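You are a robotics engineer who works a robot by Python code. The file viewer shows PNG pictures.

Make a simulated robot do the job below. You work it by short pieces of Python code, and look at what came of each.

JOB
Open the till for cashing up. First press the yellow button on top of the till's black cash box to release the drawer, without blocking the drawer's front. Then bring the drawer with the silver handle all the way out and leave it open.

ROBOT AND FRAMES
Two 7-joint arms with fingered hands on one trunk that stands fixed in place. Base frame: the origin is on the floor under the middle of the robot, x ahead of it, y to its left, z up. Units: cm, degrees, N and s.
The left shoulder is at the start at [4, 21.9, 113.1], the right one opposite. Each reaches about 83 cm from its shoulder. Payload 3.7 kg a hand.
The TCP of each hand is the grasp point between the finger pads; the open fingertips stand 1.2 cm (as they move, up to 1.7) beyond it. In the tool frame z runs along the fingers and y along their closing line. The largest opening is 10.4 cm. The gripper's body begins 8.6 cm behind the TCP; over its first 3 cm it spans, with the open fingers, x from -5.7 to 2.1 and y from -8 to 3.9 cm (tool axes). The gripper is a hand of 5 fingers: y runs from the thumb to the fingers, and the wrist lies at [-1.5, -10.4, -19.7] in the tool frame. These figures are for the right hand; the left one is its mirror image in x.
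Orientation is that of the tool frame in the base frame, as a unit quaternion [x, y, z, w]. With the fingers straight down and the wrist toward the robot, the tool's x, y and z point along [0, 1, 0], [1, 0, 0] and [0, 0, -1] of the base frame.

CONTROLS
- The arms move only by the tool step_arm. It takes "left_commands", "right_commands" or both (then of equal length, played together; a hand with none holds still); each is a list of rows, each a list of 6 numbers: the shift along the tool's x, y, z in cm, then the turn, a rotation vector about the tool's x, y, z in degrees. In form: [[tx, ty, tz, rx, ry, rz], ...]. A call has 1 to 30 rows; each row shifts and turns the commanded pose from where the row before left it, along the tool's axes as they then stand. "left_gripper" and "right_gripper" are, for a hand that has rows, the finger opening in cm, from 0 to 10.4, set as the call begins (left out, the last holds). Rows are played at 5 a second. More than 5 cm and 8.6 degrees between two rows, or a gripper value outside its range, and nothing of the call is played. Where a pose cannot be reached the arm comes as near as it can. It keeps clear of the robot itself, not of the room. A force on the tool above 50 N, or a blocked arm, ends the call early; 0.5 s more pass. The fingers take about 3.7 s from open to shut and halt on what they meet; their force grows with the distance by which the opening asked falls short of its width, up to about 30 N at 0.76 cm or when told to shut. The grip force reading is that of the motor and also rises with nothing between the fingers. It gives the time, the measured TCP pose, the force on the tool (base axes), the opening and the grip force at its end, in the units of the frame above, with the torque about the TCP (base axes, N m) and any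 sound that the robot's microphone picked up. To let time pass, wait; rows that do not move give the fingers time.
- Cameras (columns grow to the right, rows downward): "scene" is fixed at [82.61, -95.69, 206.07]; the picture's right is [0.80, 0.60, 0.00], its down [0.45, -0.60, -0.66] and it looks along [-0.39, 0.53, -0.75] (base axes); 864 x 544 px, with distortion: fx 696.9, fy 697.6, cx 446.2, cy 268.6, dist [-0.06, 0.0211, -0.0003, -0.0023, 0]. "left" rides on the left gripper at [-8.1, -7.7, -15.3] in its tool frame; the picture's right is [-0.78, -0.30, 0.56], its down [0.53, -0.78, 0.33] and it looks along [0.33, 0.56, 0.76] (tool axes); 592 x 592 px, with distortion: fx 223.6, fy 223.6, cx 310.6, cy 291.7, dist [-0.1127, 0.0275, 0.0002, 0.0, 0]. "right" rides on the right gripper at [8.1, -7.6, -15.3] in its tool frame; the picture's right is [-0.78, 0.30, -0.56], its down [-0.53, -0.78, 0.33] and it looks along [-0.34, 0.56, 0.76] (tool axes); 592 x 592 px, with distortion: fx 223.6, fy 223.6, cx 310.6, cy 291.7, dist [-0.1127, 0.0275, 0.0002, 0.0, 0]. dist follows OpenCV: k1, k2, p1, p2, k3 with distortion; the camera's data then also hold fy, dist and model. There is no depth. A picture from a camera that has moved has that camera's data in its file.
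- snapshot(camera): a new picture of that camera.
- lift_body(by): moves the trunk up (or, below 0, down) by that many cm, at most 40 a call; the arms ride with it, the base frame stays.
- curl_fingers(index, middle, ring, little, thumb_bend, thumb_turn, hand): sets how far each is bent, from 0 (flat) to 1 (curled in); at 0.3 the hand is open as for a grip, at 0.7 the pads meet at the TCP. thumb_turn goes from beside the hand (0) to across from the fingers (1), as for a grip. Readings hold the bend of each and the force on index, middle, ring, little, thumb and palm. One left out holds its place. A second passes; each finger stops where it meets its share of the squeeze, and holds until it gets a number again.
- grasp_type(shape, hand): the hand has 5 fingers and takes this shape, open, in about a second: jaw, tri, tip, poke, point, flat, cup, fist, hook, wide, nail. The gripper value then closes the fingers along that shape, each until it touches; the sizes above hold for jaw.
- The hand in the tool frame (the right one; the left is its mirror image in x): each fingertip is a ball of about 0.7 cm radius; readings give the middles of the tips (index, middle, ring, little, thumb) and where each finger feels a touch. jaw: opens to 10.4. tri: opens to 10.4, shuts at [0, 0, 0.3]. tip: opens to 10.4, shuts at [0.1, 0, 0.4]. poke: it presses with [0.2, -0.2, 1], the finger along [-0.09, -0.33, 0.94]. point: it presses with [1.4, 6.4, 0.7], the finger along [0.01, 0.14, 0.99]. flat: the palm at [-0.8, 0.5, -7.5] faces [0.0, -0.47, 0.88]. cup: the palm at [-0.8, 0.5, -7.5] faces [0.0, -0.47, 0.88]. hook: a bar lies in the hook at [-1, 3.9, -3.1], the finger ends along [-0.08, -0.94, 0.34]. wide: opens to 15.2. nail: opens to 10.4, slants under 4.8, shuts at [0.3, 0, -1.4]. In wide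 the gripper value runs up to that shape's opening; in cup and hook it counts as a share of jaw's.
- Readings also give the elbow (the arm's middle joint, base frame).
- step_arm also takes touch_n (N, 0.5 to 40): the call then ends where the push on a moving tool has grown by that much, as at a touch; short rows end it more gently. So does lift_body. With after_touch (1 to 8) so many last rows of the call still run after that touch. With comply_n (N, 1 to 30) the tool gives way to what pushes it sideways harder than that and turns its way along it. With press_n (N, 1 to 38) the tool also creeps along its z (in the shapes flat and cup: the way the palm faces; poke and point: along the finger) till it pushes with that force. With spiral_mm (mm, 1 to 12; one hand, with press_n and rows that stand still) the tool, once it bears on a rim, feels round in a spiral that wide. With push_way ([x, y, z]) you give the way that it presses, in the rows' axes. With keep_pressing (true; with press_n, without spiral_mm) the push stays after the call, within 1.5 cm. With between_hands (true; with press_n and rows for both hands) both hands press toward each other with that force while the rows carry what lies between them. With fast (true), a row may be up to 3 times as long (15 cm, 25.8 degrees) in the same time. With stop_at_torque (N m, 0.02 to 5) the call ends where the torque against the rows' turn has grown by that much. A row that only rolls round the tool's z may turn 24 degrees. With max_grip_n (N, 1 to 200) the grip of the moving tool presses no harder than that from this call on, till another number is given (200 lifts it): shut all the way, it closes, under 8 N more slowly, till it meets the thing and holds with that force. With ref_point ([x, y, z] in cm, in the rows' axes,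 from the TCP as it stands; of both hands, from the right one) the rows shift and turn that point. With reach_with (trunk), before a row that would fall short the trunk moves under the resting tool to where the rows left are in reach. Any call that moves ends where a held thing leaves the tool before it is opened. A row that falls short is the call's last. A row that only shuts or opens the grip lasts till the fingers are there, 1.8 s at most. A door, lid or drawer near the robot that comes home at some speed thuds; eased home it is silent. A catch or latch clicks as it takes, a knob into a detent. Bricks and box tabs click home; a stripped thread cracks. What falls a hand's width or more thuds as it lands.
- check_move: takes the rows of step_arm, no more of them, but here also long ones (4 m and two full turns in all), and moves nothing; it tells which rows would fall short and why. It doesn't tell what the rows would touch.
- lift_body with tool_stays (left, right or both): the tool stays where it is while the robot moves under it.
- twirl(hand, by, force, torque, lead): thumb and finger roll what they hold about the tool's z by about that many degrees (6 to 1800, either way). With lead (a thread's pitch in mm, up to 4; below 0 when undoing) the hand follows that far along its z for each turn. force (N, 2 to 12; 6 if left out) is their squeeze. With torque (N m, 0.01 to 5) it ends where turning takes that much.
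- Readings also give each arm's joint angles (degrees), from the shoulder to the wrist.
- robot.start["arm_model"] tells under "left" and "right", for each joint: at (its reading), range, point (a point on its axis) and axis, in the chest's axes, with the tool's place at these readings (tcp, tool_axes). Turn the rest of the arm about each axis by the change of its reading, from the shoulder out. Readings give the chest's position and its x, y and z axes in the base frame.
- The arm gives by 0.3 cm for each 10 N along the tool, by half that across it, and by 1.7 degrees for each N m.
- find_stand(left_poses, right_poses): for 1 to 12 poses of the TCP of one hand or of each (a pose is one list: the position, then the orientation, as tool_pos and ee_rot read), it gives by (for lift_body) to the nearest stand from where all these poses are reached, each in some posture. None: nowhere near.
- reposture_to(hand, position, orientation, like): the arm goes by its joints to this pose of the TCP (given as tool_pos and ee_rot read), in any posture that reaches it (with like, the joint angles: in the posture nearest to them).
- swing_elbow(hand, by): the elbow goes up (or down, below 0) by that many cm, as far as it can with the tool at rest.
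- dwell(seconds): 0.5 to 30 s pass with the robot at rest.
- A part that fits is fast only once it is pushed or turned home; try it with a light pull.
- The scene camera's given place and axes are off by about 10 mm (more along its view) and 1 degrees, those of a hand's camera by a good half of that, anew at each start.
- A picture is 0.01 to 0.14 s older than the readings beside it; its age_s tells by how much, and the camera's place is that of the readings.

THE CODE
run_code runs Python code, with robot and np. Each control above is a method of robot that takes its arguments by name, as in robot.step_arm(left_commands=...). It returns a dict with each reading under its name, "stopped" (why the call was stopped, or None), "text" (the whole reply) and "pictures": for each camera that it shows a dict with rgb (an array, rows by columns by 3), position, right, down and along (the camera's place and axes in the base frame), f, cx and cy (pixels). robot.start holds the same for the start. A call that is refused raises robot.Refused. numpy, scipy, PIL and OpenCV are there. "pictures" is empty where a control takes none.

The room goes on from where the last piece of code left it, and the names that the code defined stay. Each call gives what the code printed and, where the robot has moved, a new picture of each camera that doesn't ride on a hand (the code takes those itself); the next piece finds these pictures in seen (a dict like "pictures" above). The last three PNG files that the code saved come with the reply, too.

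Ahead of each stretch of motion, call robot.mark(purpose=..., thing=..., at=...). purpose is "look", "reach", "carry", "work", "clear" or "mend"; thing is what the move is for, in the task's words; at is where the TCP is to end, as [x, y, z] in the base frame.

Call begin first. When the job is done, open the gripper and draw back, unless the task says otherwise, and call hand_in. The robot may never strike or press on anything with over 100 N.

Request:
begin()

```text
The code runs in /workdir/runs/start0.
t: 0.0
left_tool_pos: [35.9, -2.26, 132.58]
left_ee_rot: [0.707, 0.707, 0.0, 0.0]
left_wrist_force: [-0.4, 0.1, -0.5]
left_torque: [-0.01, -0.01, -0.02]
left_finger_gap: 10.35
left_grasp_force: 0.0
left_shape: jaw
left_bend: [0.3, 0.3, 0.3, 0.3, 0.3, 0.97]
left_finger forces: [0.0, 0.1, 0.1, 0.0, 0.0, 0.0]
left_fingertips: [[-0.64, 5.78, 0.32], [1.09, 5.96, 0.42], [2.84, 5.96, 0.01], [4.27, 5.67, -1.89], [-0.05, -5.87, 0.26]]
left_joint angles: [144.8, 10.0, -80.3, 77.8, 105.0, -105.7, 71.4]
left_elbow: [21.98, 25.65, 139.15]
right_tool_pos: [26.39, -33.48, 127.71]
right_ee_rot: [0.707, 0.707, 0.001, -0.001]
right_wrist_force: [-0.2, -0.4, -0.5]
right_torque: [0.05, 0.01, 0.0]
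right_finger_gap: 10.36
right_grasp_force: 0.1
right_shape: jaw
right_bend: [0.3, 0.3, 0.3, 0.3, 0.3, 0.97]
right_finger forces: [0.1, 0.1, 0.0, 0.1, 0.0, 0.0]
right_fingertips: [[0.62, 5.8, 0.35], [-1.08, 5.87, 0.35], [-2.83, 5.94, 0.05], [-4.24, 5.68, -1.87], [-0.04, -5.9, 0.22]]
right_joint angles: [28.5, 122.4, 27.2, 109.2, -54.3, 93.6, -149.3]
right_elbow: [-3.04, -48.23, 129.63]
trunk travel left (down, up): [-36.8, 10.4]
chest position: [0.01, -0.1, 112.92]
chest axes: [[1.0, -0.0004, -0.0001], [0.0004, 1.0, 0.0017], [0.0001, -0.0017, 1.0]]
at 0 s; pictures: scene
```

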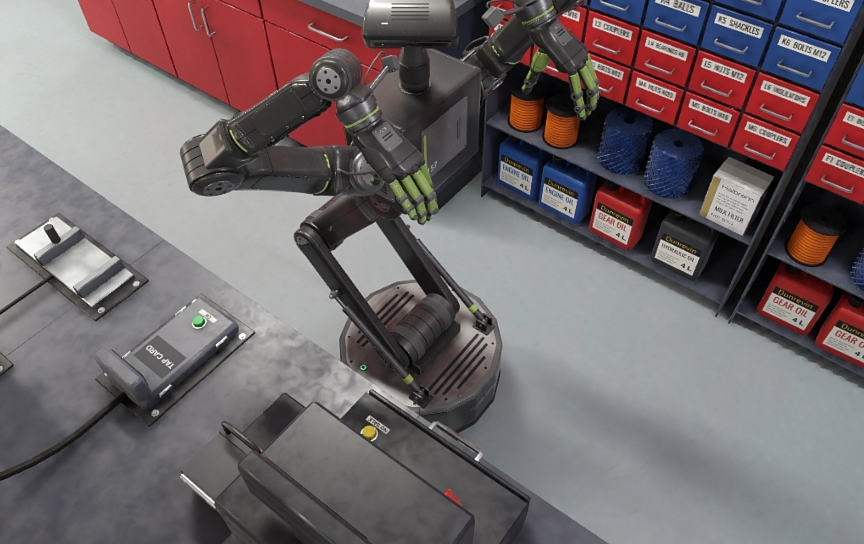

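```python
from PIL import Image
import cv2
print(robot.start.keys())
print(robot.start['arm_model'])
P={}
for c in ['scene','left','right']:
    r=robot.snapshot(camera=c)
    p=r['pictures'][c]; P[c]=p
    print(c,{k:v for k,v in p.items() if k!='rgb'})
Image.fromarray(P['left']['rgb']).resize((1184,1184),Image.LANCZOS).save('l.png')
Image.fromarray(P['right']['rgb']).resize((1184,1184),Image.LANCZOS).save('r.png')
Image.fromarray(P['scene']['rgb']).crop((160,340,560,544)).resize((1600,816),Image.LANCZOS).save('s.png')
```

```text
dict_keys(['stopped', 'text', 't', 'left_tool_pos', 'left_ee_rot', 'left_wrist_force', 'left_torque', 'left_finger_gap', 'left_grasp_force', 'left_shape', 'left_bend', 'left_finger forces', 'left_fingertips', 'left_joint angles', 'left_elbow', 'right_tool_pos', 'right_ee_rot', 'right_wrist_force', 'right_torque', 'right_finger_gap', 'right_grasp_force', 'right_shape', 'right_bend', 'right_finger forces', 'right_fingertips', 'right_joint angles', 'right_elbow', 'trunk travel left (down, up)', 'chest position', 'chest axes', 'pictures', 'arm_model'])
{'left': {'at': [144.75, 10.04, -80.31, 77.77, 104.97, -105.68, 71.39], 'range': [[-66.0, 170.0], [-23.0, 147.0], [-147.0, 147.0], [2.0, 144.0], [-164.0, 164.0], [-115.0, 115.0], [-172.0, 172.0]], 'point': [[4.0, 15.25, 0.03], [4.0, 22.11, 0.02], [9.4, 23.78, 7.67], [21.94, 25.74, 26.0], [23.85, 17.96, 31.25], [25.5, -0.18, 39.3], [28.81, -0.2, 34.9]], 'axis': [[0.0, -1.0, 0.0017], [-0.8167, 0.001, 0.5771], [-0.5683, -0.1756, -0.8039], [0.822, -0.1667, -0.5446], [-0.0829, 0.911, -0.4039], [-0.7567, -0.3213, -0.5694], [-0.602, 0.0027, 0.7985]], 'slides': [False, False, False, False, False, False, False], 'tcp': [35.95, -1.75, 19.58], 'tool_axes': [[-0.0003, 1.0, -0.0036], [1.0, 0.0003, 0.0002], [0.0002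, -0.0036, -1.0]]}, 'right': {'at': [28.49, 122.37, 27.24, 109.21, -54.33, 93.61, -149.32], 'range': [[-66.0, 170.0], [-23.0, 147.0], [-147.0, 147.0], [2.0, 144.0], [-164.0, 164.0], [-115.0, 115.0], [-172.0, 172.0]], 'point': [[4.0, -14.87, 0.08], [4.0, -21.72, 0.1], [1.57, -29.75, 4.59], [-2.91, -47.99, 16.6], [3.07, -44.64, 23.29], [15.97, -34.48, 34.55], [19.28, -34.49, 30.16]], 'axis': [[0.0, -1.0, 0.0017], [-0.8789, -0.0008, -0.477], [-0.2554, -0.8438, 0.472], [-0.7605, 0.4768, 0.4408], [0.6478, 0.5103, 0.5656], [-0.4072, 0.8594, -0.3092], [0.6018, -0.0022, -0.7986]], 'slides': [False, False, False, False, False, False, False], 'tcp': [26.41, -33.03, 14.82], 'tool_axes': [[0.0004, 1.0, -0.0024], [1.0, -0.0004, 0.0], [0.0, -0.0024, -1.0]]}}
scene {'position': array([ 82.61, -95.69, 206.07]), 'right': array([0.8001, 0.5998, 0.    ]), 'down': array([ 0.4515, -0.6023, -0.6583]), 'along': array([-0.3949,  0.5267, -0.7527]), 'f': 696.9, 'cx': 446.2, 'cy': 268.6, 'fy': 697.6, 'dist': array([-0.06  ,  0.0211, -0.0003, -0.0023,  0.    ]), 'model': 'radial', 'age_s': 0.05}
left {'position': array([ 28.34, -10.37, 147.75]), 'right': array([-0.2965, -0.7766, -0.556 ]), 'down': array([-0.7768,  0.5347, -0.3326]), 'along': array([ 0.5556,  0.3333, -0.7617]), 'f': 223.6, 'cx': 310.6, 'cy': 291.7, 'fy': 223.6, 'dist': array([-0.1127,  0.0275,  0.0002,  0.    ,  0.    ]), 'model': 'radial', 'age_s': 0.026}
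right {'position': array([ 18.72, -25.37, 142.95]), 'right': array([ 0.2947, -0.7769,  0.5564]), 'down': array([-0.7767, -0.5339, -0.3341]), 'along': array([ 0.5567, -0.3336, -0.7608]), 'f': 223.6, 'cx': 310.6, 'cy': 291.7, 'fy': 223.6, 'dist': array([-0.1127,  0.0275,  0.0002,  0.    ,  0.    ]), 'model': 'radial', 'age_s': 0.047}
at 0 s; pictures: l.png, r.png, s.png
```

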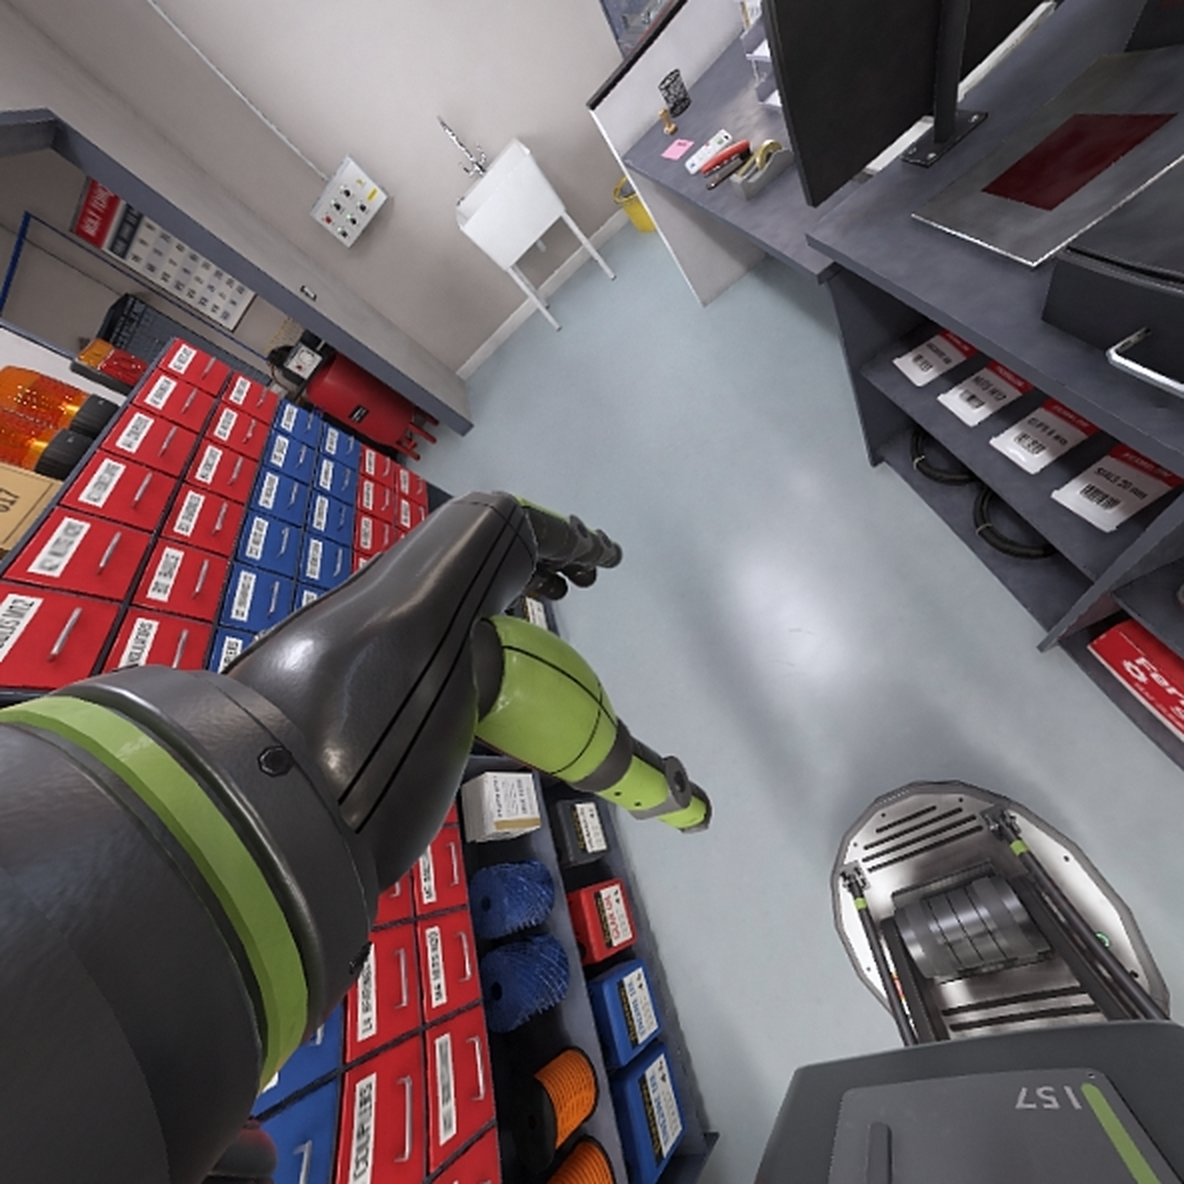

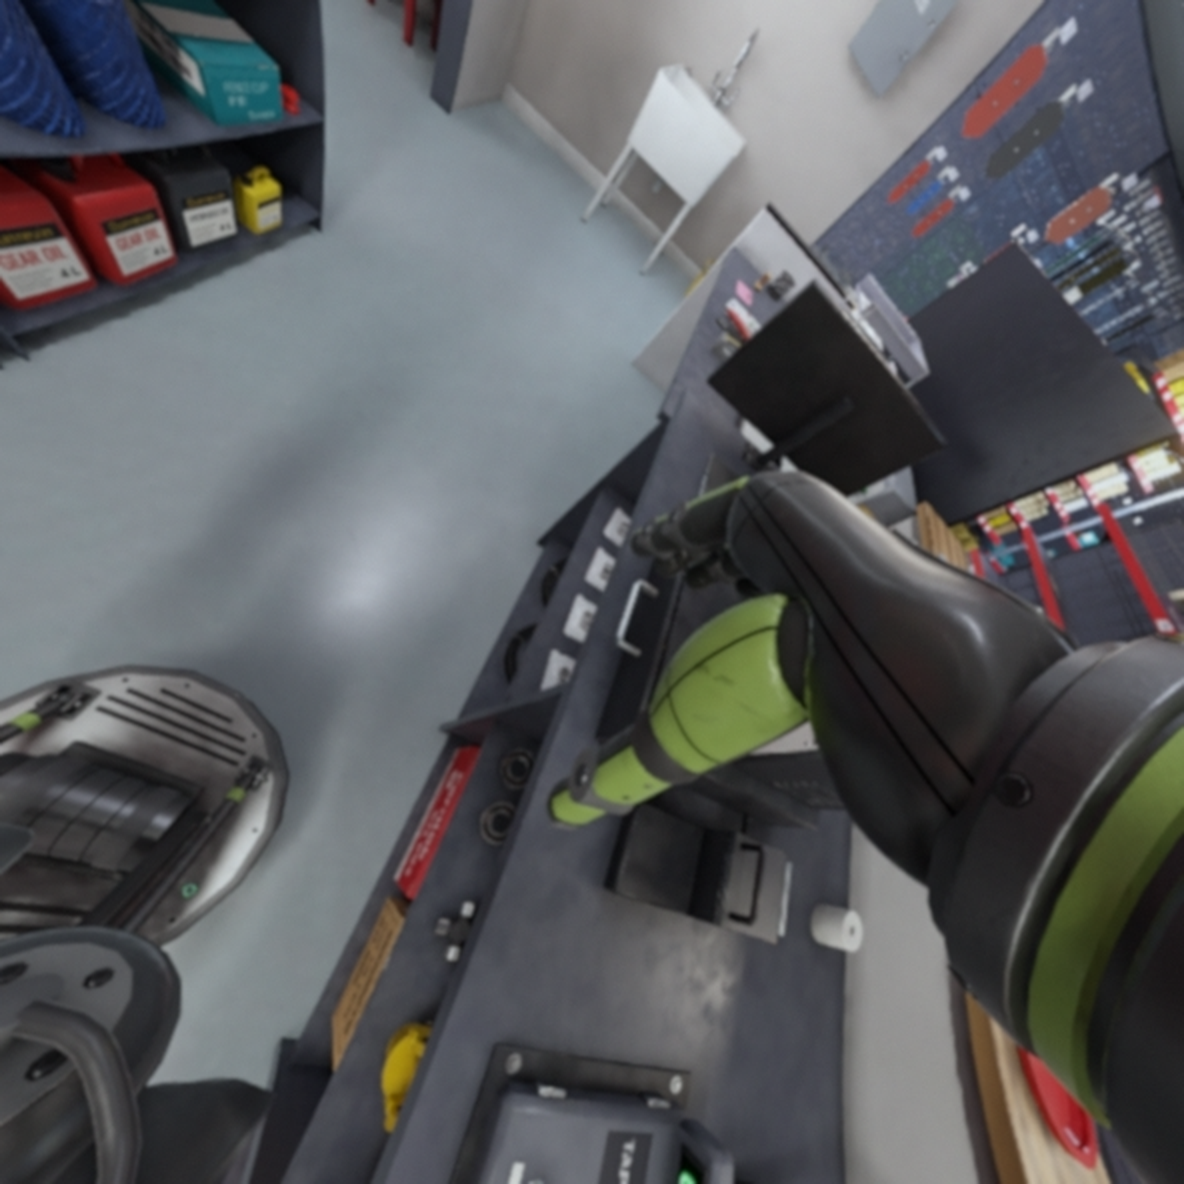

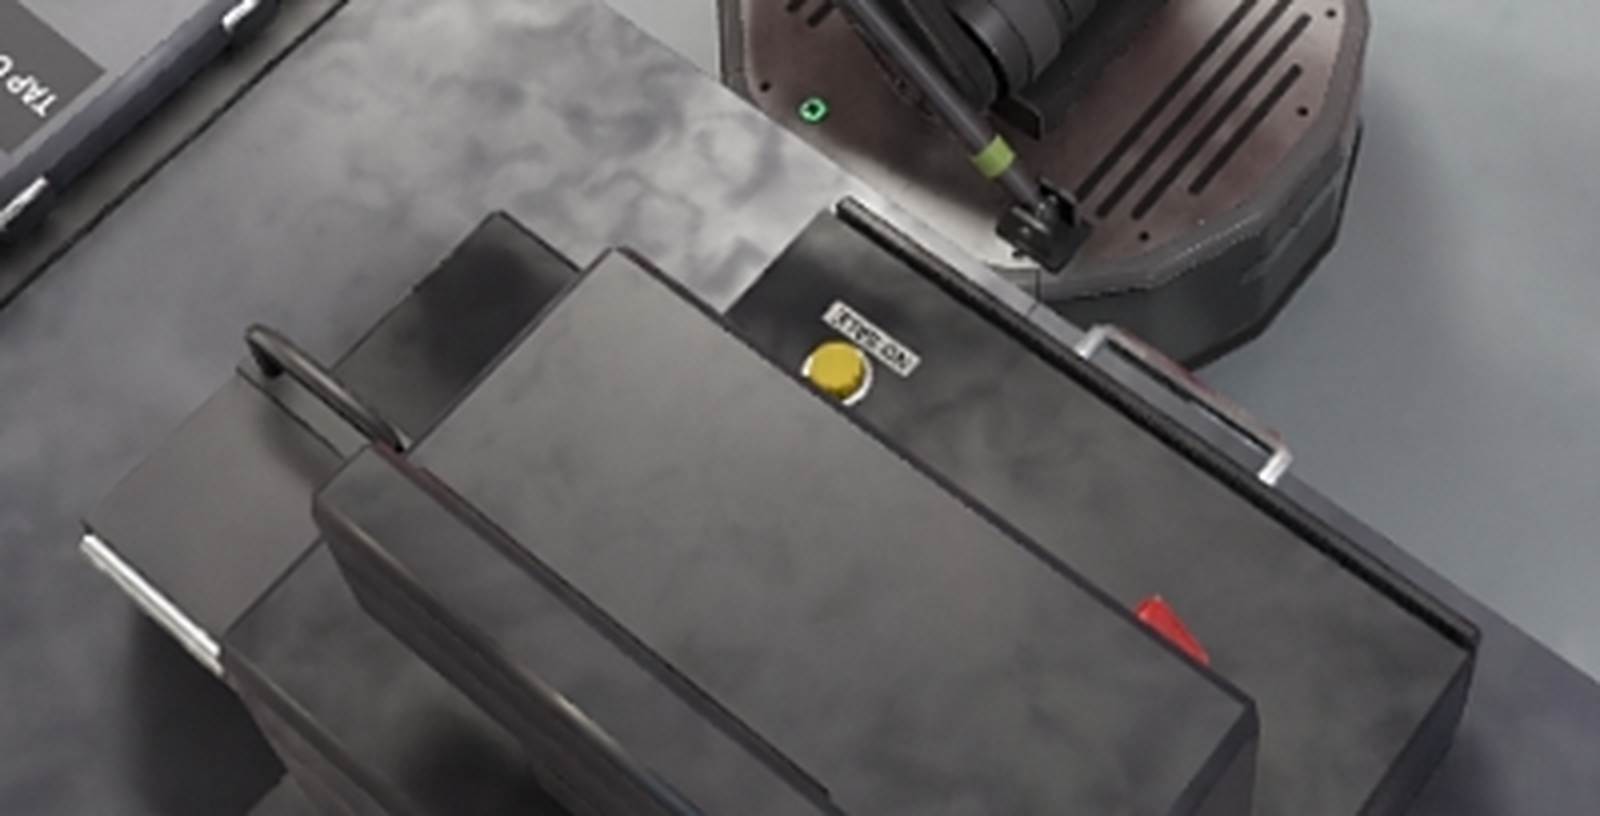

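```python
from scipy.spatial.transform import Rotation as Rot, Slerp
np.set_printoptions(precision=2,suppress=True)
def KD(p): return np.array([[p['f'],0,p['cx']],[0,p.get('fy',p['f']),p['cy']],[0,0,1.]]),np.array(p['dist'],float)
def ray(p,uv):
    K,D=KD(p)
    n=cv2.undistortPointsIter(np.array([[uv]],float),K,D,None,None,(cv2.TERM_CRITERIA_COUNT|cv2.TERM_CRITERIA_EPS,200,1e-10))[0,0]
    d=n[0]*p['right']+n[1]*p['down']+p['along']
    return np.array(p['position'],float),d/np.linalg.norm(d)
def proj(p,X):
    K,D=KD(p); X=np.atleast_2d(X).astype(float)
    M=np.array([p['right'],p['down'],p['along']])
    c=(X-p['position'])@M.T
    return cv2.projectPoints(c,np.zeros(3),np.zeros(3),K,D)[0][:,0]
def tri(*obs):
    A=np.zeros((3,3));b=np.zeros(3);R=[ray(p,uv) for p,uv in obs]
    for o,d in R:
        M=np.eye(3)-np.outer(d,d);A+=M;b+=M@o
    X=np.linalg.solve(A,b)
    return X,[round(float(np.linalg.norm(np.cross(X-o,d))),2) for o,d in R]
def onz(p,uv,z):
    o,d=ray(p,uv);return o+d*(z-o[2])/d[2]
def crop(p,box,s,name):
    im=Image.fromarray(p['rgb']).crop(box); im=im.resize((im.width*s,im.height*s),Image.BICUBIC)
    a=np.array(im).astype(float)/255; a=(a**0.65*255).astype(np.uint8)
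    Image.fromarray(a).save(name)
print(tri((P['scene'],(435,423)),(P['right'],(310,320))))
print(tri((P['scene'],(481.5,453.5)),(P['right'],(320,291.5)),(P['left'],(556,177.5))))
print(tri((P['scene'],(481.5,453.5)),(P['left'],(556,177.5))))
print('front top far',tri((P['scene'],(529.5,498)),(P['left'],(528.5,128.5))))
crop(P['left'],(472,60,592,240),6,'l.png')
crop(P['right'],(270,250,450,490),5,'r.png')
crop(P['scene'],(160,370,550,544),4,'s.png')
```

```text
(array([ 45.16, -48.69,  96.2 ]), [0.19, 0.19])
(array([ 54.75, -48.7 ,  96.12]), [0.17, 0.18, 0.34])
(array([ 54.69, -48.77,  96.05]), [0.25, 0.25])
front top far (array([ 66.26, -52.14,  99.99]), [0.14, 0.14])
at 0 s; pictures: l.png, r.png, s.png
```

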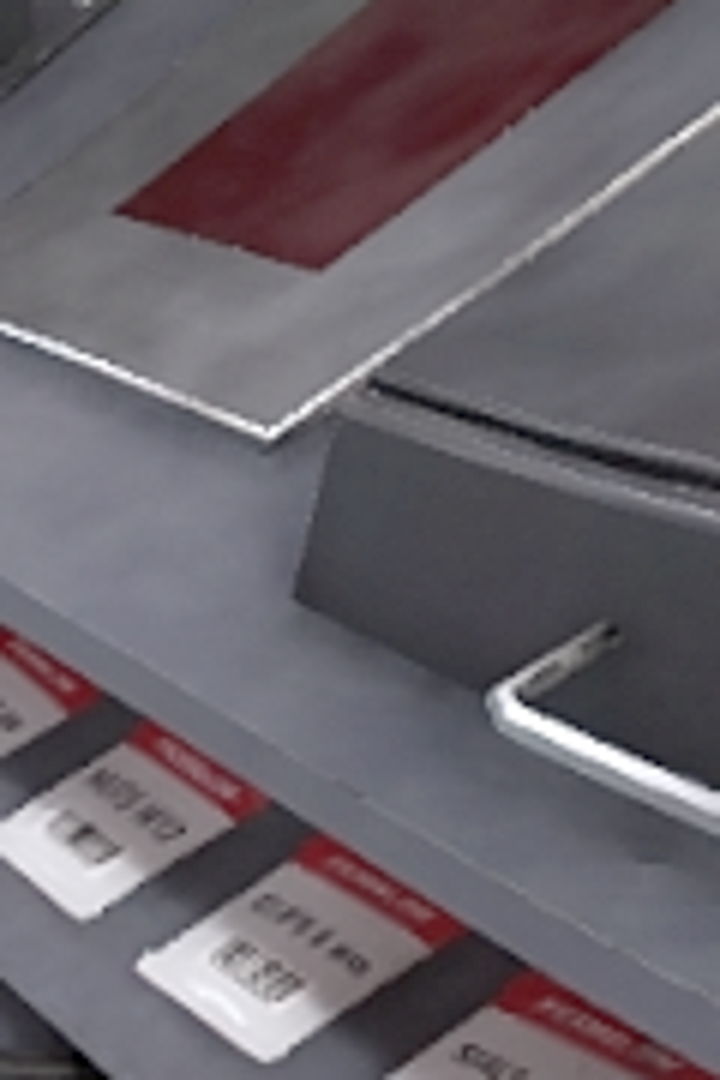

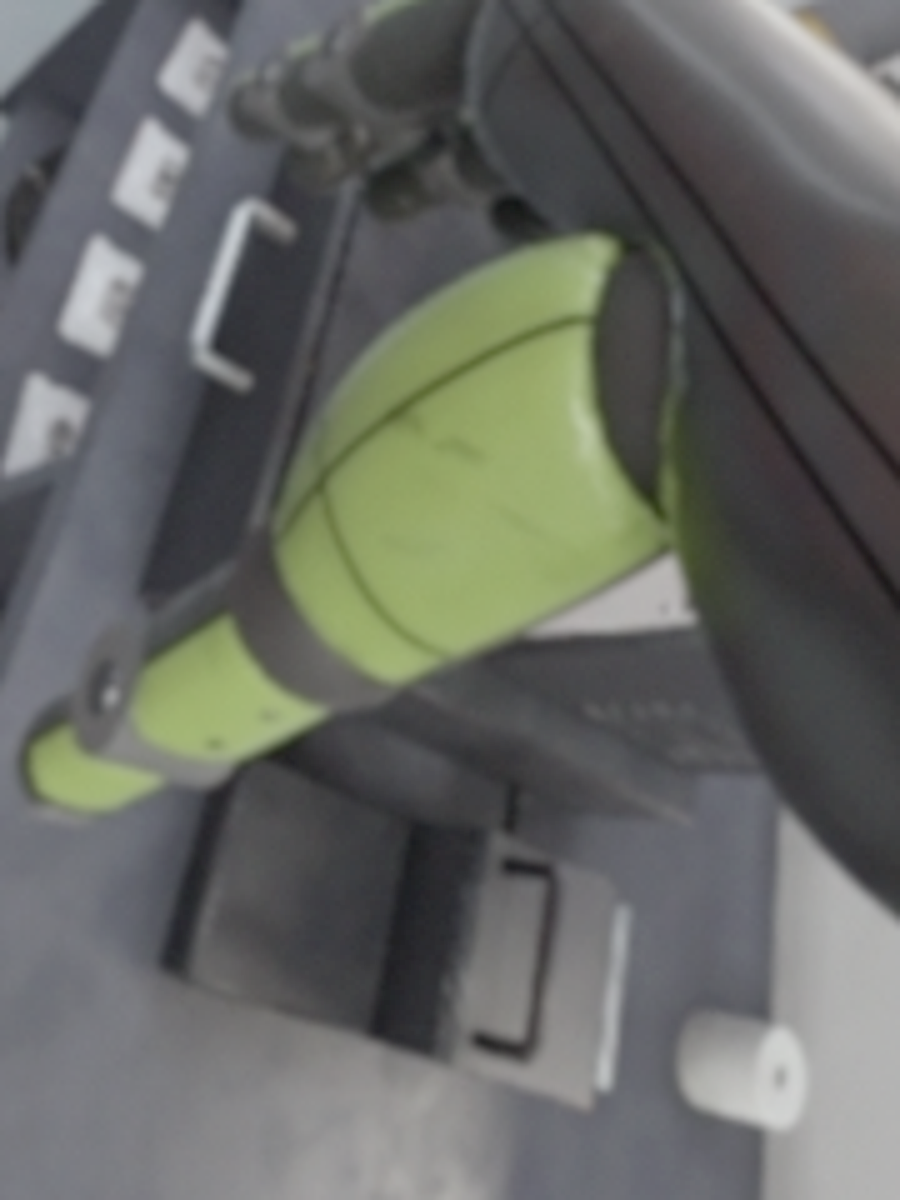

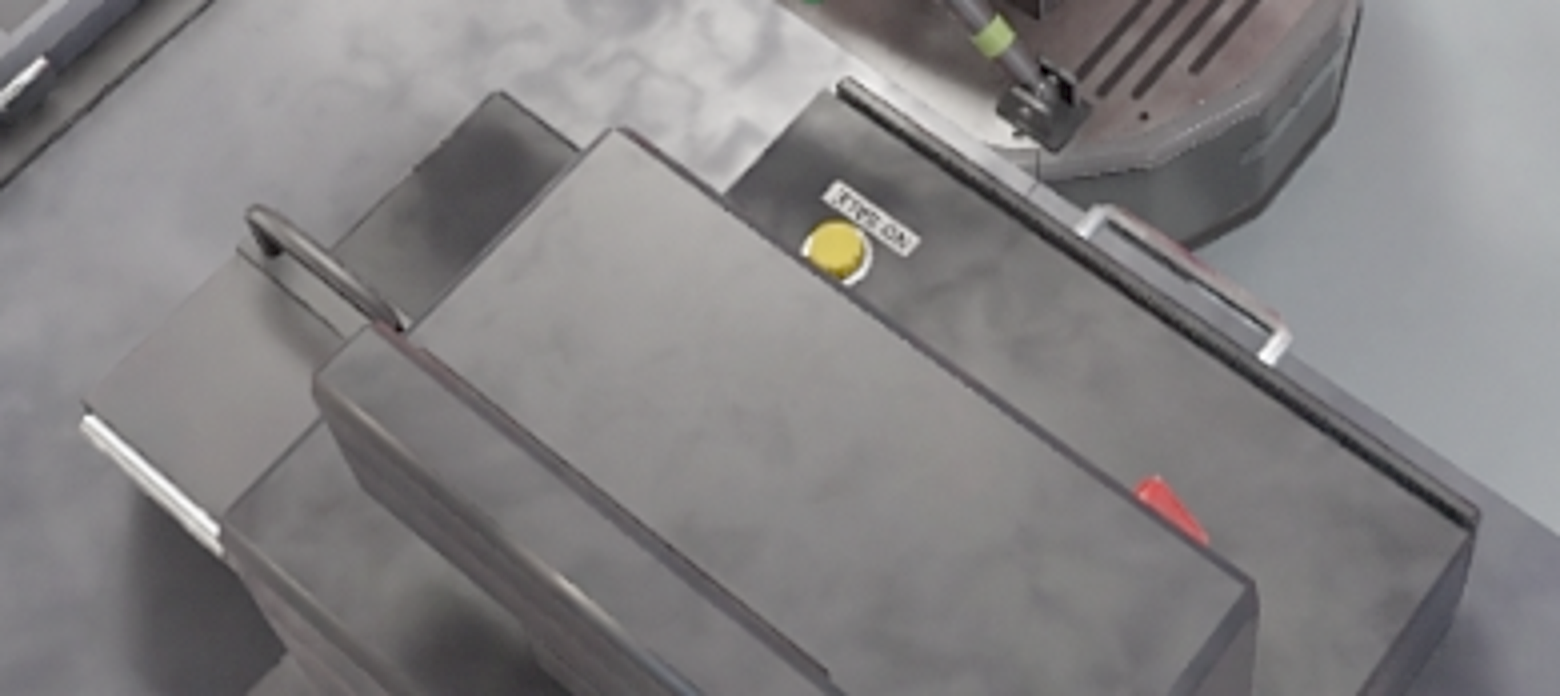

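```python
S=P['scene'];L=P['left'];Rr=P['right']
s=lambda u,v:(160+u/4-0.375,370+v/4-0.375)
l=lambda u,v:(472+u/6-.42,60+v/6-.42)
rr=lambda u,v:(270+u/5-.4,250+v/5-.4)
print('box top far',tri((S,s(1470,537)),(L,l(368,380))))
print('front top far',tri((S,s(1480,510)),(L,l(340,408))))
print('post far',tri((Rr,rr(290,235)),(L,l(612,632))))
for z in (100,100.5,101,101.5,102):
    print(z,'button',onz(S,s(836,246),z),'corner',onz(S,s(826,92),z),'red',onz(S,s(1158,478),z))
print('printer corner',tri((S,s(498,93)),(Rr,rr(188,975))))
print('printer handle',tri((S,s(255,210)),(Rr,rr(527,1052))))
print('printer back',tri((S,s(82,405)),(Rr,rr(590,1108))))
for z in (105,110,115,120,125,130):
    print(z,'head',onz(S,s(615,128),z),onz(S,s(1255,583),z),onz(S,s(408,335),z),'| top',onz(S,s(372,323),z),onz(S,s(313,375),z),'| back',onz(S,s(222,520),z))
o,d=ray(L,l(297,597)); print('front bottom', o+d*(-52.14-o[1])/d[1])
for uv in [rr(690,820),rr(400,690),rr(525,640),rr(695,625),rr(760,770)]:
    o,d=ray(Rr,uv); print([o+d*(x-o[0])/d[0] for x in (34,37,40)])
```

```text
box top far (array([ 66.56, -53.24, 100.26]), [0.09, 0.09])
front top far (array([ 66.27, -52.08, 100.25]), [0.1, 0.1])
post far (array([ 53.81, -50.64,  97.82]), [0.13, 0.13])
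100 button [ 38.32 -58.37 100.  ] corner [ 33.05 -52.97 100.  ] red [ 55.3  -58.45 100.  ]
100.5 button [ 38.53 -58.55 100.5 ] corner [ 33.28 -53.18 100.5 ] red [ 55.43 -58.62 100.5 ]
101 button [ 38.74 -58.73 101.  ] corner [ 33.52 -53.38 101.  ] red [ 55.56 -58.8  101.  ]
101.5 button [ 38.94 -58.9  101.5 ] corner [ 33.75 -53.58 101.5 ] red [ 55.69 -58.98 101.5 ]
102 button [ 39.15 -59.08 102.  ] corner [ 33.98 -53.78 102.  ] red [ 55.81 -59.15 102.  ]
printer corner (array([ 18.24, -59.7 ,  93.94]), [0.14, 0.14])
printer handle (array([ 19.45, -72.61, 102.8 ]), [0.27, 0.27])
printer back (array([ 18.11, -82.21,  99.  ]), [0.13, 0.13])
105 head [ 29.54 -61.55 105.  ] [ 61.91 -61.33 105.  ] [ 29.52 -73.24 105.  ] | top [ 28.01 -73.74 105.  ] [ 27.81 -76.67 105.  ] | back [ 29.49 -82.79 105.  ]
110 head [ 32.16 -63.24 110.  ] [ 62.93 -63.03 110.  ] [ 32.15 -74.35 110.  ] | top [ 30.71 -74.83 110.  ] [ 30.52 -77.61 110.  ] | back [ 32.11 -83.43 110.  ]
115 head [ 34.79 -64.93 115.  ] [ 63.96 -64.73 115.  ] [ 34.78 -75.46 115.  ] | top [ 33.41 -75.91 115.  ] [ 33.23 -78.55 115.  ] | back [ 34.74 -84.07 115.  ]
120 head [ 37.42 -66.62 120.  ] [ 64.98 -66.43 120.  ] [ 37.4  -76.57 120.  ] | top [ 36.12 -77.   120.  ] [ 35.94 -79.5  120.  ] | back [ 37.37 -84.71 120.  ]
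125 head [ 40.04 -68.31 125.  ] [ 66.01 -68.13 125.  ] [ 40.03 -77.68 125.  ] | top [ 38.82 -78.09 125.  ] [ 38.65 -80.44 125.  ] | back [ 40.   -85.35 125.  ]
130 head [ 42.67 -69.99 130.  ] [ 67.03 -69.83 130.  ] [ 42.66 -78.79 130.  ] | top [ 41.52 -79.17 130.  ] [ 41.37 -81.38 130.  ] | back [ 42.63 -85.98 130.  ]
front bottom [ 65.96 -52.14  91.91]
[array([ 34.  , -87.58,  99.36]), array([ 37. , -99.8,  90.8]), array([  40.  , -112.01,   82.24])]
[array([ 34.  , -65.65,  96.9 ]), array([ 37.  , -73.56,  87.86]), array([ 40.  , -81.47,  78.82])]
[array([ 34.  , -60.37, 109.9 ]), array([ 37.  , -67.24, 103.42]), array([ 40.  , -74.12,  96.93])]
[array([ 34.  , -60.16, 118.15]), array([ 37.  , -66.99, 113.28]), array([ 40.  , -73.82, 108.41])]
[array([ 34.  , -77.4 , 110.13]), array([ 37.  , -87.62, 103.69]), array([ 40.  , -97.83,  97.25])]
at 0 s; pictures: none, as the robot has not moved
```

```python
robot.mark(purpose="reach",thing="yellow button on the till's cash box",at=[38.9,-58.6,107])
last=robot.grasp_type(shape='poke',hand='right')
print(last['text'])
R1=robot.snapshot(camera='right')['pictures']['right']
crop(R1,(270,250,450,490),5,'r.png')
def ori(az,tilt,roll=0):
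    # fingers down, tool y toward azimuth az; then tool z leans toward az by tilt
    a=np.radians(az); y=np.array([np.cos(a),np.sin(a),0]); z=np.array([0,0,-1.]); x=np.cross(y,z)
    return Rot.from_matrix(np.array([x,y,z]).T)*Rot.from_rotvec([-np.radians(tilt),0,0])*Rot.from_rotvec([0,np.radians(roll),0])
def rows_from(p0,R0,poses):
    rows=[];p=np.array(p0,float);R=R0
    for q,Q in poses:
        rows.append([float(v) for v in list(R.inv().apply(np.array(q)-p))+list((R.inv()*Q).as_rotvec(degrees=True))]);p=np.array(q,float);R=Q
    return rows
def bez(pts,R0,R1,n):
    pts=np.array(pts,float); sl=Slerp([0,1],Rot.concatenate([R0,R1])); out=[]
    for i in range(1,n+1):
        t=i/n; t=0.5*t+0.5*(3*t*t-2*t**3); q=pts.copy()
        while len(q)>1: q=q[:-1]*(1-t)+q[1:]*t
        out.append((q[0],sl(min(t,1))))
    return out
def cur(r): return np.array(r['right_tool_pos']),Rot.from_quat(r['right_ee_rot'])
p0,R0=cur(last)
for az in (-60,-75,-90):
    Q=ori(az,15)
    rows=rows_from(p0,R0,bez([p0,[37,-55,122],[38.8,-58.0,108]],R0,Q,16)+[([38.8,-58.6,102],Q)])
    print(az,Q.as_matrix().T,robot.check_move(right_commands=rows)['text'])
```

```text
t: 1.6
left_tool_pos: [35.91, -2.24, 132.62]
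left_ee_rot: [0.707, 0.707, 0.0, 0.0]
left_wrist_force: [-0.2, 0.7, -0.1]
left_torque: [-0.04, -0.01, -0.02]
left_finger_gap: 10.35
left_grasp_force: 0.1
left_shape: jaw
left_bend: [0.3, 0.3, 0.3, 0.3, 0.3, 0.97]
left_finger forces: [0.0, 0.1, 0.0, 0.1, 0.0, 0.1]
left_fingertips: [[-0.64, 5.78, 0.32], [1.09, 5.96, 0.42], [2.84, 5.96, 0.01], [4.27, 5.67, -1.89], [-0.05, -5.87, 0.26]]
left_joint angles: [144.8, 10.0, -80.3, 77.6, 104.9, -105.7, 71.2]
left_elbow: [21.81, 25.47, 139.09]
right_tool_pos: [26.41, -33.46, 127.73]
right_ee_rot: [0.707, 0.707, 0.001, -0.001]
right_wrist_force: [-0.9, -1.4, 0.4]
right_torque: [-0.01, 0.02, 0.03]
right_finger_gap: 0.02
right_grasp_force: 0.1
right_shape: poke
right_bend: [0.67, 0.92, 0.93, 0.93, 1.0, 0.94]
right_finger forces: [0.0, 0.0, 0.0, 0.0, 0.1, 0.1]
right_fingertips: [[0.2, 0.63, 0.51], [-0.92, -0.29, -4.66], [-2.47, -0.67, -5.24], [-3.76, -0.9, -5.65], [1.15, 0.07, -3.78]]
right_joint angles: [28.5, 122.4, 27.2, 109.2, -54.3, 93.6, -149.3]
right_elbow: [-3.04, -48.23, 129.63]
trunk travel left (down, up): [-36.8, 10.4]
chest position: [-0.01, -0.1, 112.92]
chest axes: [[1.0, 0.0, 0.0], [0.0, 1.0, 0.0017], [0.0, -0.0017, 1.0]]
-60 [[ 0.87  0.5   0.  ]
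 [ 0.48 -0.84  0.26]
 [ 0.13 -0.22 -0.97]] every row is in reach
right fingertips at the last pose, as now bent (base frame): [[39.3, -59.1, 101.8], [37.3, -57.7, 106.5], [35.6, -58.0, 107.0], [34.4, -58.4, 107.4], [39.3, -57.2, 105.8]]
-75 [[ 0.97  0.26 -0.  ]
 [ 0.25 -0.93  0.26]
 [ 0.07 -0.25 -0.97]] every row is in reach
right fingertips at the last pose, as now bent (base frame): [[39.2, -59.2, 101.8], [37.5, -57.3, 106.5], [35.8, -57.2, 106.9], [34.5, -57.2, 107.4], [39.6, -57.4, 105.8]]
-90 [[ 1.    0.    0.  ]
 [ 0.   -0.97  0.26]
 [ 0.   -0.26 -0.97]] every row is in reach
right fingertips at the last pose, as now bent (base frame): [[39.0, -59.3, 101.8], [37.9, -57.1, 106.5], [36.3, -56.5, 107.0], [35.0, -56.2, 107.4], [39.9, -57.7, 105.8]]
at 2 s; pictures: scene, r.png
```

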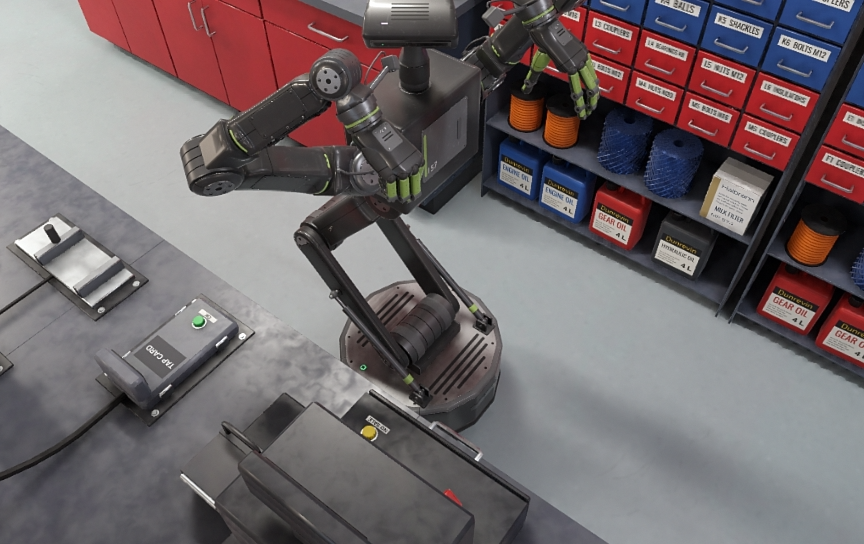

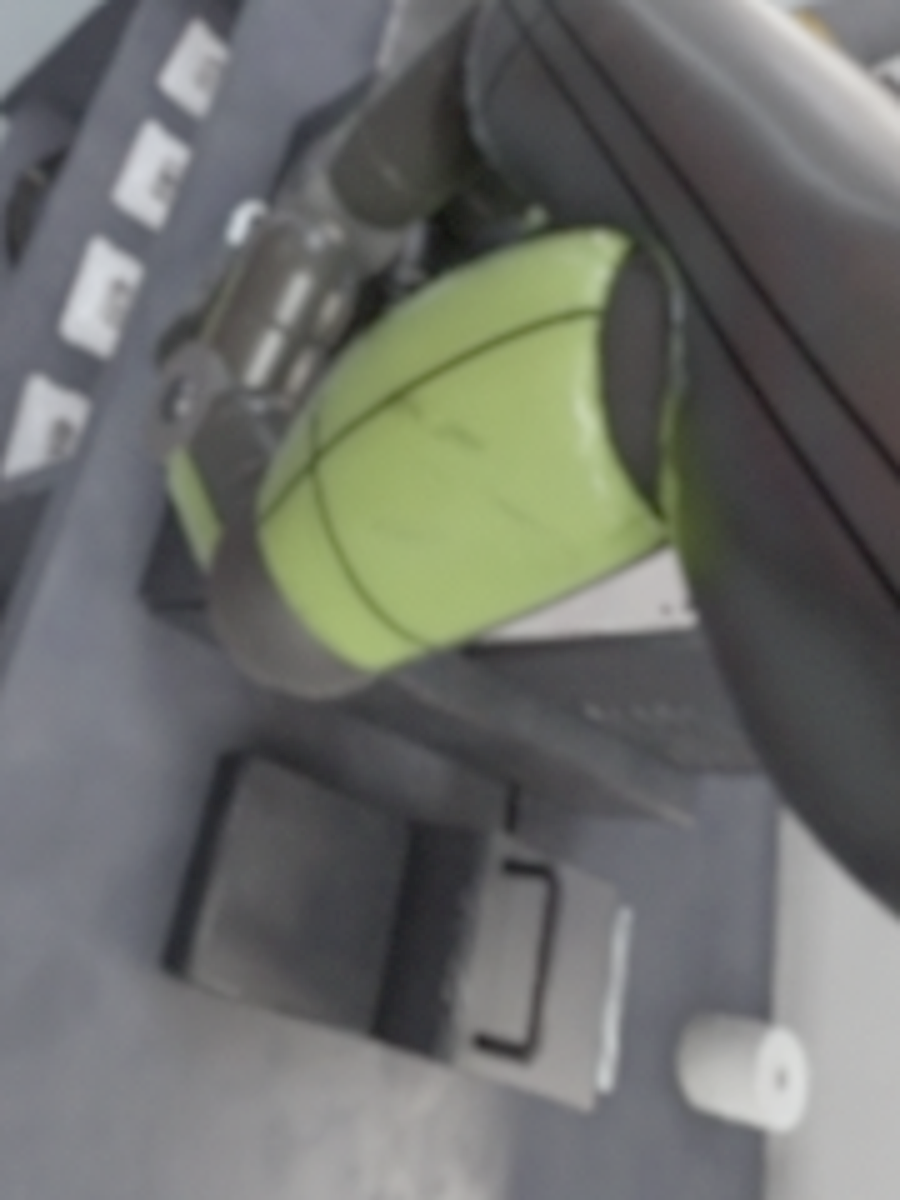

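```python
def show(r):
    for k in ['stopped','t','right_tool_pos','right_ee_rot','right_wrist_force','right_torque','right_finger_gap','right_grasp_force','right_finger forces','right_fingertips','right_joint angles','right_elbow','chest position']:
        print(k,r.get(k))
    for ln in r['text'].split('\n'):
        if not ln.startswith(('left_','right_','t:','trunk','chest')): print('>>',ln)
Q=ori(-85,15)
p0,R0=cur(last)
rows=rows_from(p0,R0,bez([p0,[36,-53,122],[38.4,-57.3,109]],R0,Q,15))
print(np.array(rows))
last=robot.step_arm(right_commands=rows); show(last)
R2=robot.snapshot(camera='right')['pictures']['right']
crop(R2,(0,0,592,592),2,'r.png')
```

```text
[[-1.53  0.75  0.46 -0.49 -0.45  3.35]
 [-1.84  1.04  0.65 -0.63 -0.58  4.33]
 [-1.99  1.33  0.86 -0.75 -0.69  5.16]
 [-1.97  1.59  1.08 -0.85 -0.78  5.83]
 [-1.81  1.79  1.3  -0.92 -0.85  6.36]
 [-1.54  1.91  1.51 -0.98 -0.9   6.73]
 [-1.2   1.92  1.69 -1.01 -0.93  6.96]
 [-0.84  1.82  1.83 -1.02 -0.94  7.03]
 [-0.5   1.63  1.92 -1.01 -0.93  6.96]
 [-0.21  1.36  1.95 -0.98 -0.9   6.73]
 [ 0.    1.06  1.91 -0.92 -0.85  6.36]
 [ 0.13  0.75  1.8  -0.85 -0.78  5.83]
 [ 0.19  0.49  1.63 -0.75 -0.69  5.16]
 [ 0.19  0.27  1.39 -0.63 -0.58  4.33]
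 [ 0.15  0.12  1.09 -0.49 -0.45  3.35]]
stopped None
t 5.6
right_tool_pos [38.35, -57.28, 109.11]
right_ee_rot [0.99, 0.046, 0.007, 0.133]
right_wrist_force [-0.2, -0.4, 0.0]
right_torque [-0.02, -0.02, 0.01]
right_finger_gap 0.02
right_grasp_force 0.1
right_finger forces [0.0, 0.1, 0.1, 0.0, 0.1, 0.0]
right_fingertips [[0.25, 0.05, 0.29], [-0.93, -0.39, -4.64], [-2.48, -0.71, -5.54], [-3.73, -0.88, -6.2], [0.66, -0.31, -4.15]]
right_joint angles [-4.0, 122.7, 2.8, 107.7, -110.1, 92.1, -74.3]
right_elbow [7.13, -48.77, 130.06]
chest position [0.11, -0.15, 113.06]
>> right joints allow a turn about the tool's z of: [270.0, -70.0]
at 6 s; pictures: scene, r.png
```

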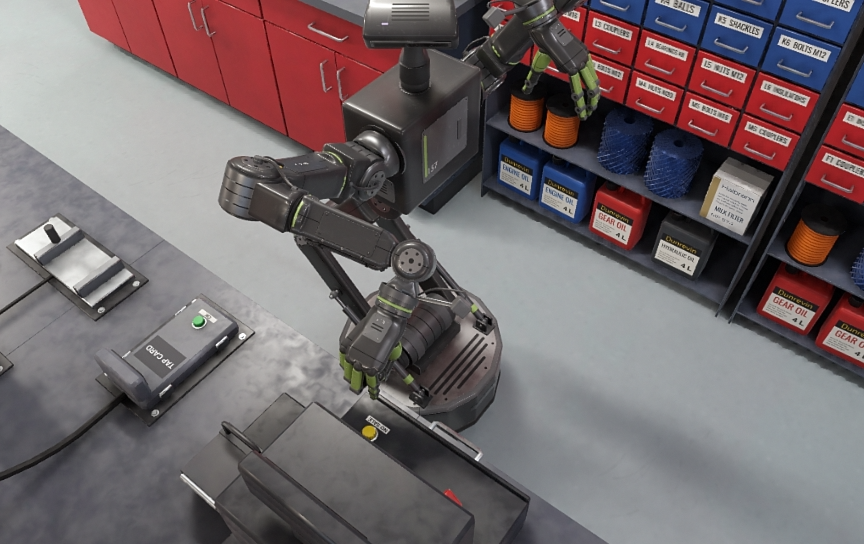

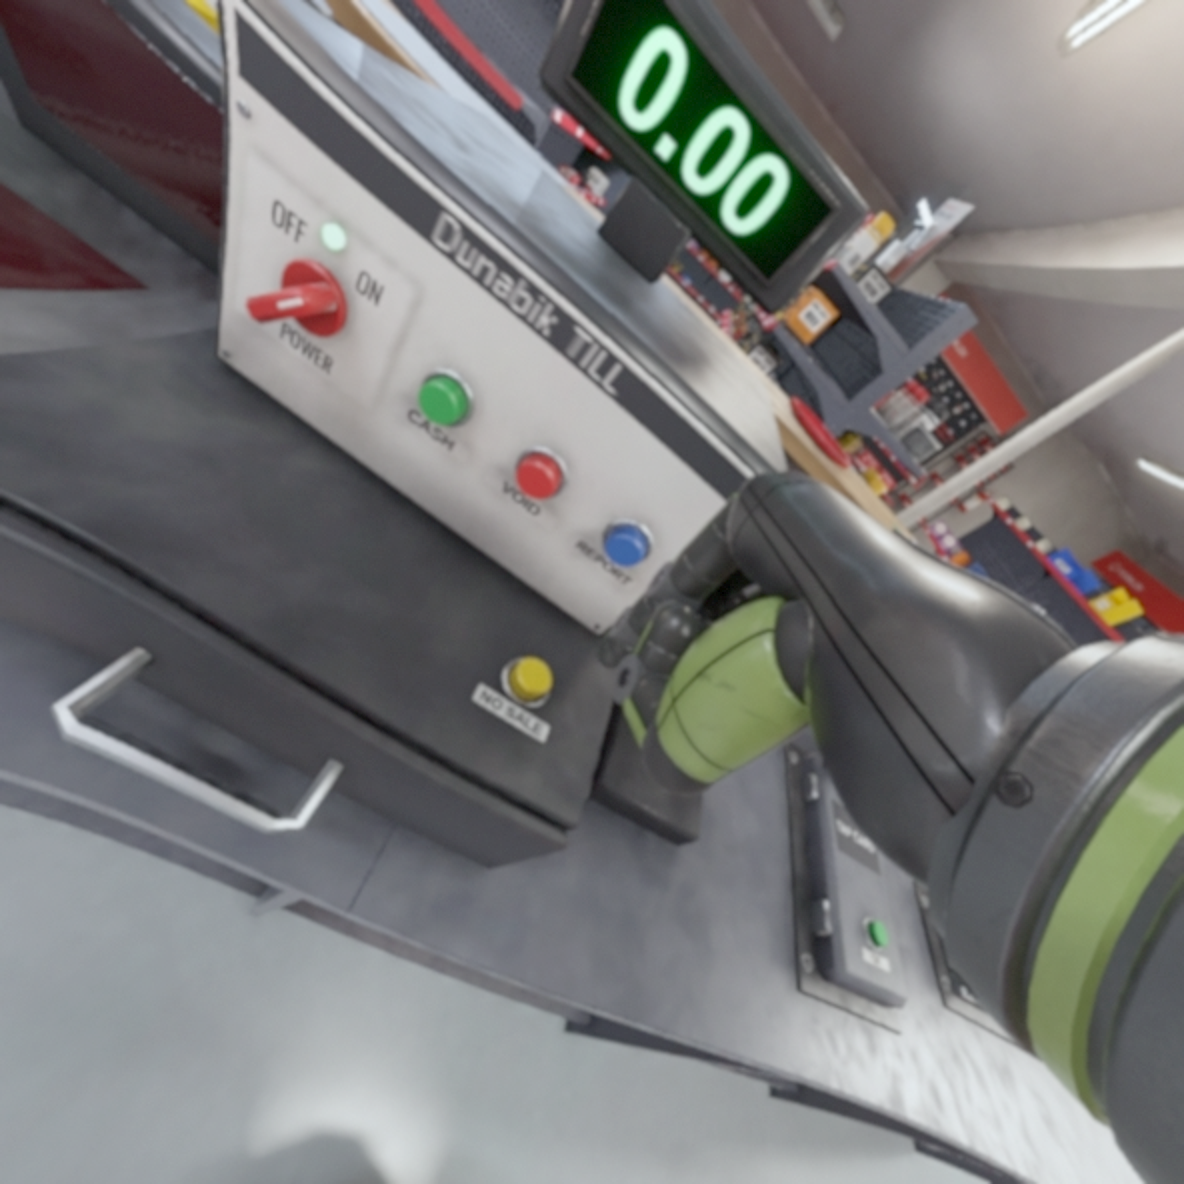

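```python
S2=seen['scene']
h=lambda u,v:(u/2-.25,v/2-.25)
print('button',tri((S,s(836,246)),(R2,h(533,676))))
print('h near',tri((S,s(1102,212)),(R2,h(295,822))), tri((Rr,rr(200,352)),(R2,h(295,822))))
print('h far',tri((S,s(1285,335)),(R2,h(63,716))), tri((Rr,rr(247,208)),(R2,h(63,716))),tri((L,l(497,702)),(R2,h(63,716))))
print('post near',tri((Rr,rr(248,385)),(R2,h(335,766))),'far',tri((Rr,rr(290,235)),(R2,h(143,655))))
print('box corner',tri((S,s(826,92)),(R2,h(577,826))),tri((R1,rr(160,608)),(R2,h(577,826))))
print('label',tri((S,s(836,180)),(R2,h(545,742))),tri((S,s(920,240)),(R2,h(473,702))))
print('panel bottom',onz(R2,h(598,635),100.5),onz(R2,h(220,357),100.5))
def ony(p,uv,y):
    o,d=ray(p,uv);return o+d*(y-o[1])/d[1]
for y in (-63.5,-64,-65): print('blue',ony(R2,h(624,545),y),'red',ony(R2,h(537,477),y))
crop(R2,(220,280,340,400),8,'r.png')
crop(S2,(320,340,420,450),8,'s.png')
p,R=cur(last); tip=p+R.apply(last['right_fingertips'][0]); print(tip,(proj(S2,tip)-[320,340])*8,(proj(R2,tip)-[220,280])*8, R2['position'])
```

```text
button (array([ 39.7 , -59.24, 102.44]), [0.34, 0.34])
h near (array([ 45.54, -49.39,  97.71]), [0.02, 0.02]) (array([ 45.77, -49.48,  94.96]), [0.44, 0.44])
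h far (array([ 54.96, -49.14,  96.95]), [0.1, 0.1]) (array([ 56.14, -49.46,  94.12]), [0.28, 0.28]) (array([ 55.38, -49.51,  95.27]), [0.12, 0.12])
post near (array([ 45.65, -52.62,  95.1 ]), [0.22, 0.22]) far (array([ 56.24, -52.76,  94.27]), [0.32, 0.32])
box corner (array([ 34.18, -53.7 , 101.56]), [0.36, 0.36]) (array([ 32.46, -53.52,  96.11]), [2.28, 2.28])
label (array([ 37.42, -56.69, 101.75]), [0.36, 0.36]) (array([ 41.8 , -56.59, 101.54]), [0.22, 0.22])
panel bottom [ 36.48 -66.37 100.5 ] [ 64.98 -66.27 100.5 ]
blue [ 40.7  -63.5  109.58] red [ 46.06 -63.5  109.5 ]
blue [ 40.56 -64.   109.25] red [ 46.08 -64.   109.17]
blue [ 40.3  -65.   108.59] red [ 46.1 -65.  108.5]
[ 38.61 -57.38 108.84] [[394.95 487.73]] [[722.77 418.46]] [ 45.59 -45.19 121.68]
at 6 s; pictures: r.png, s.png
```

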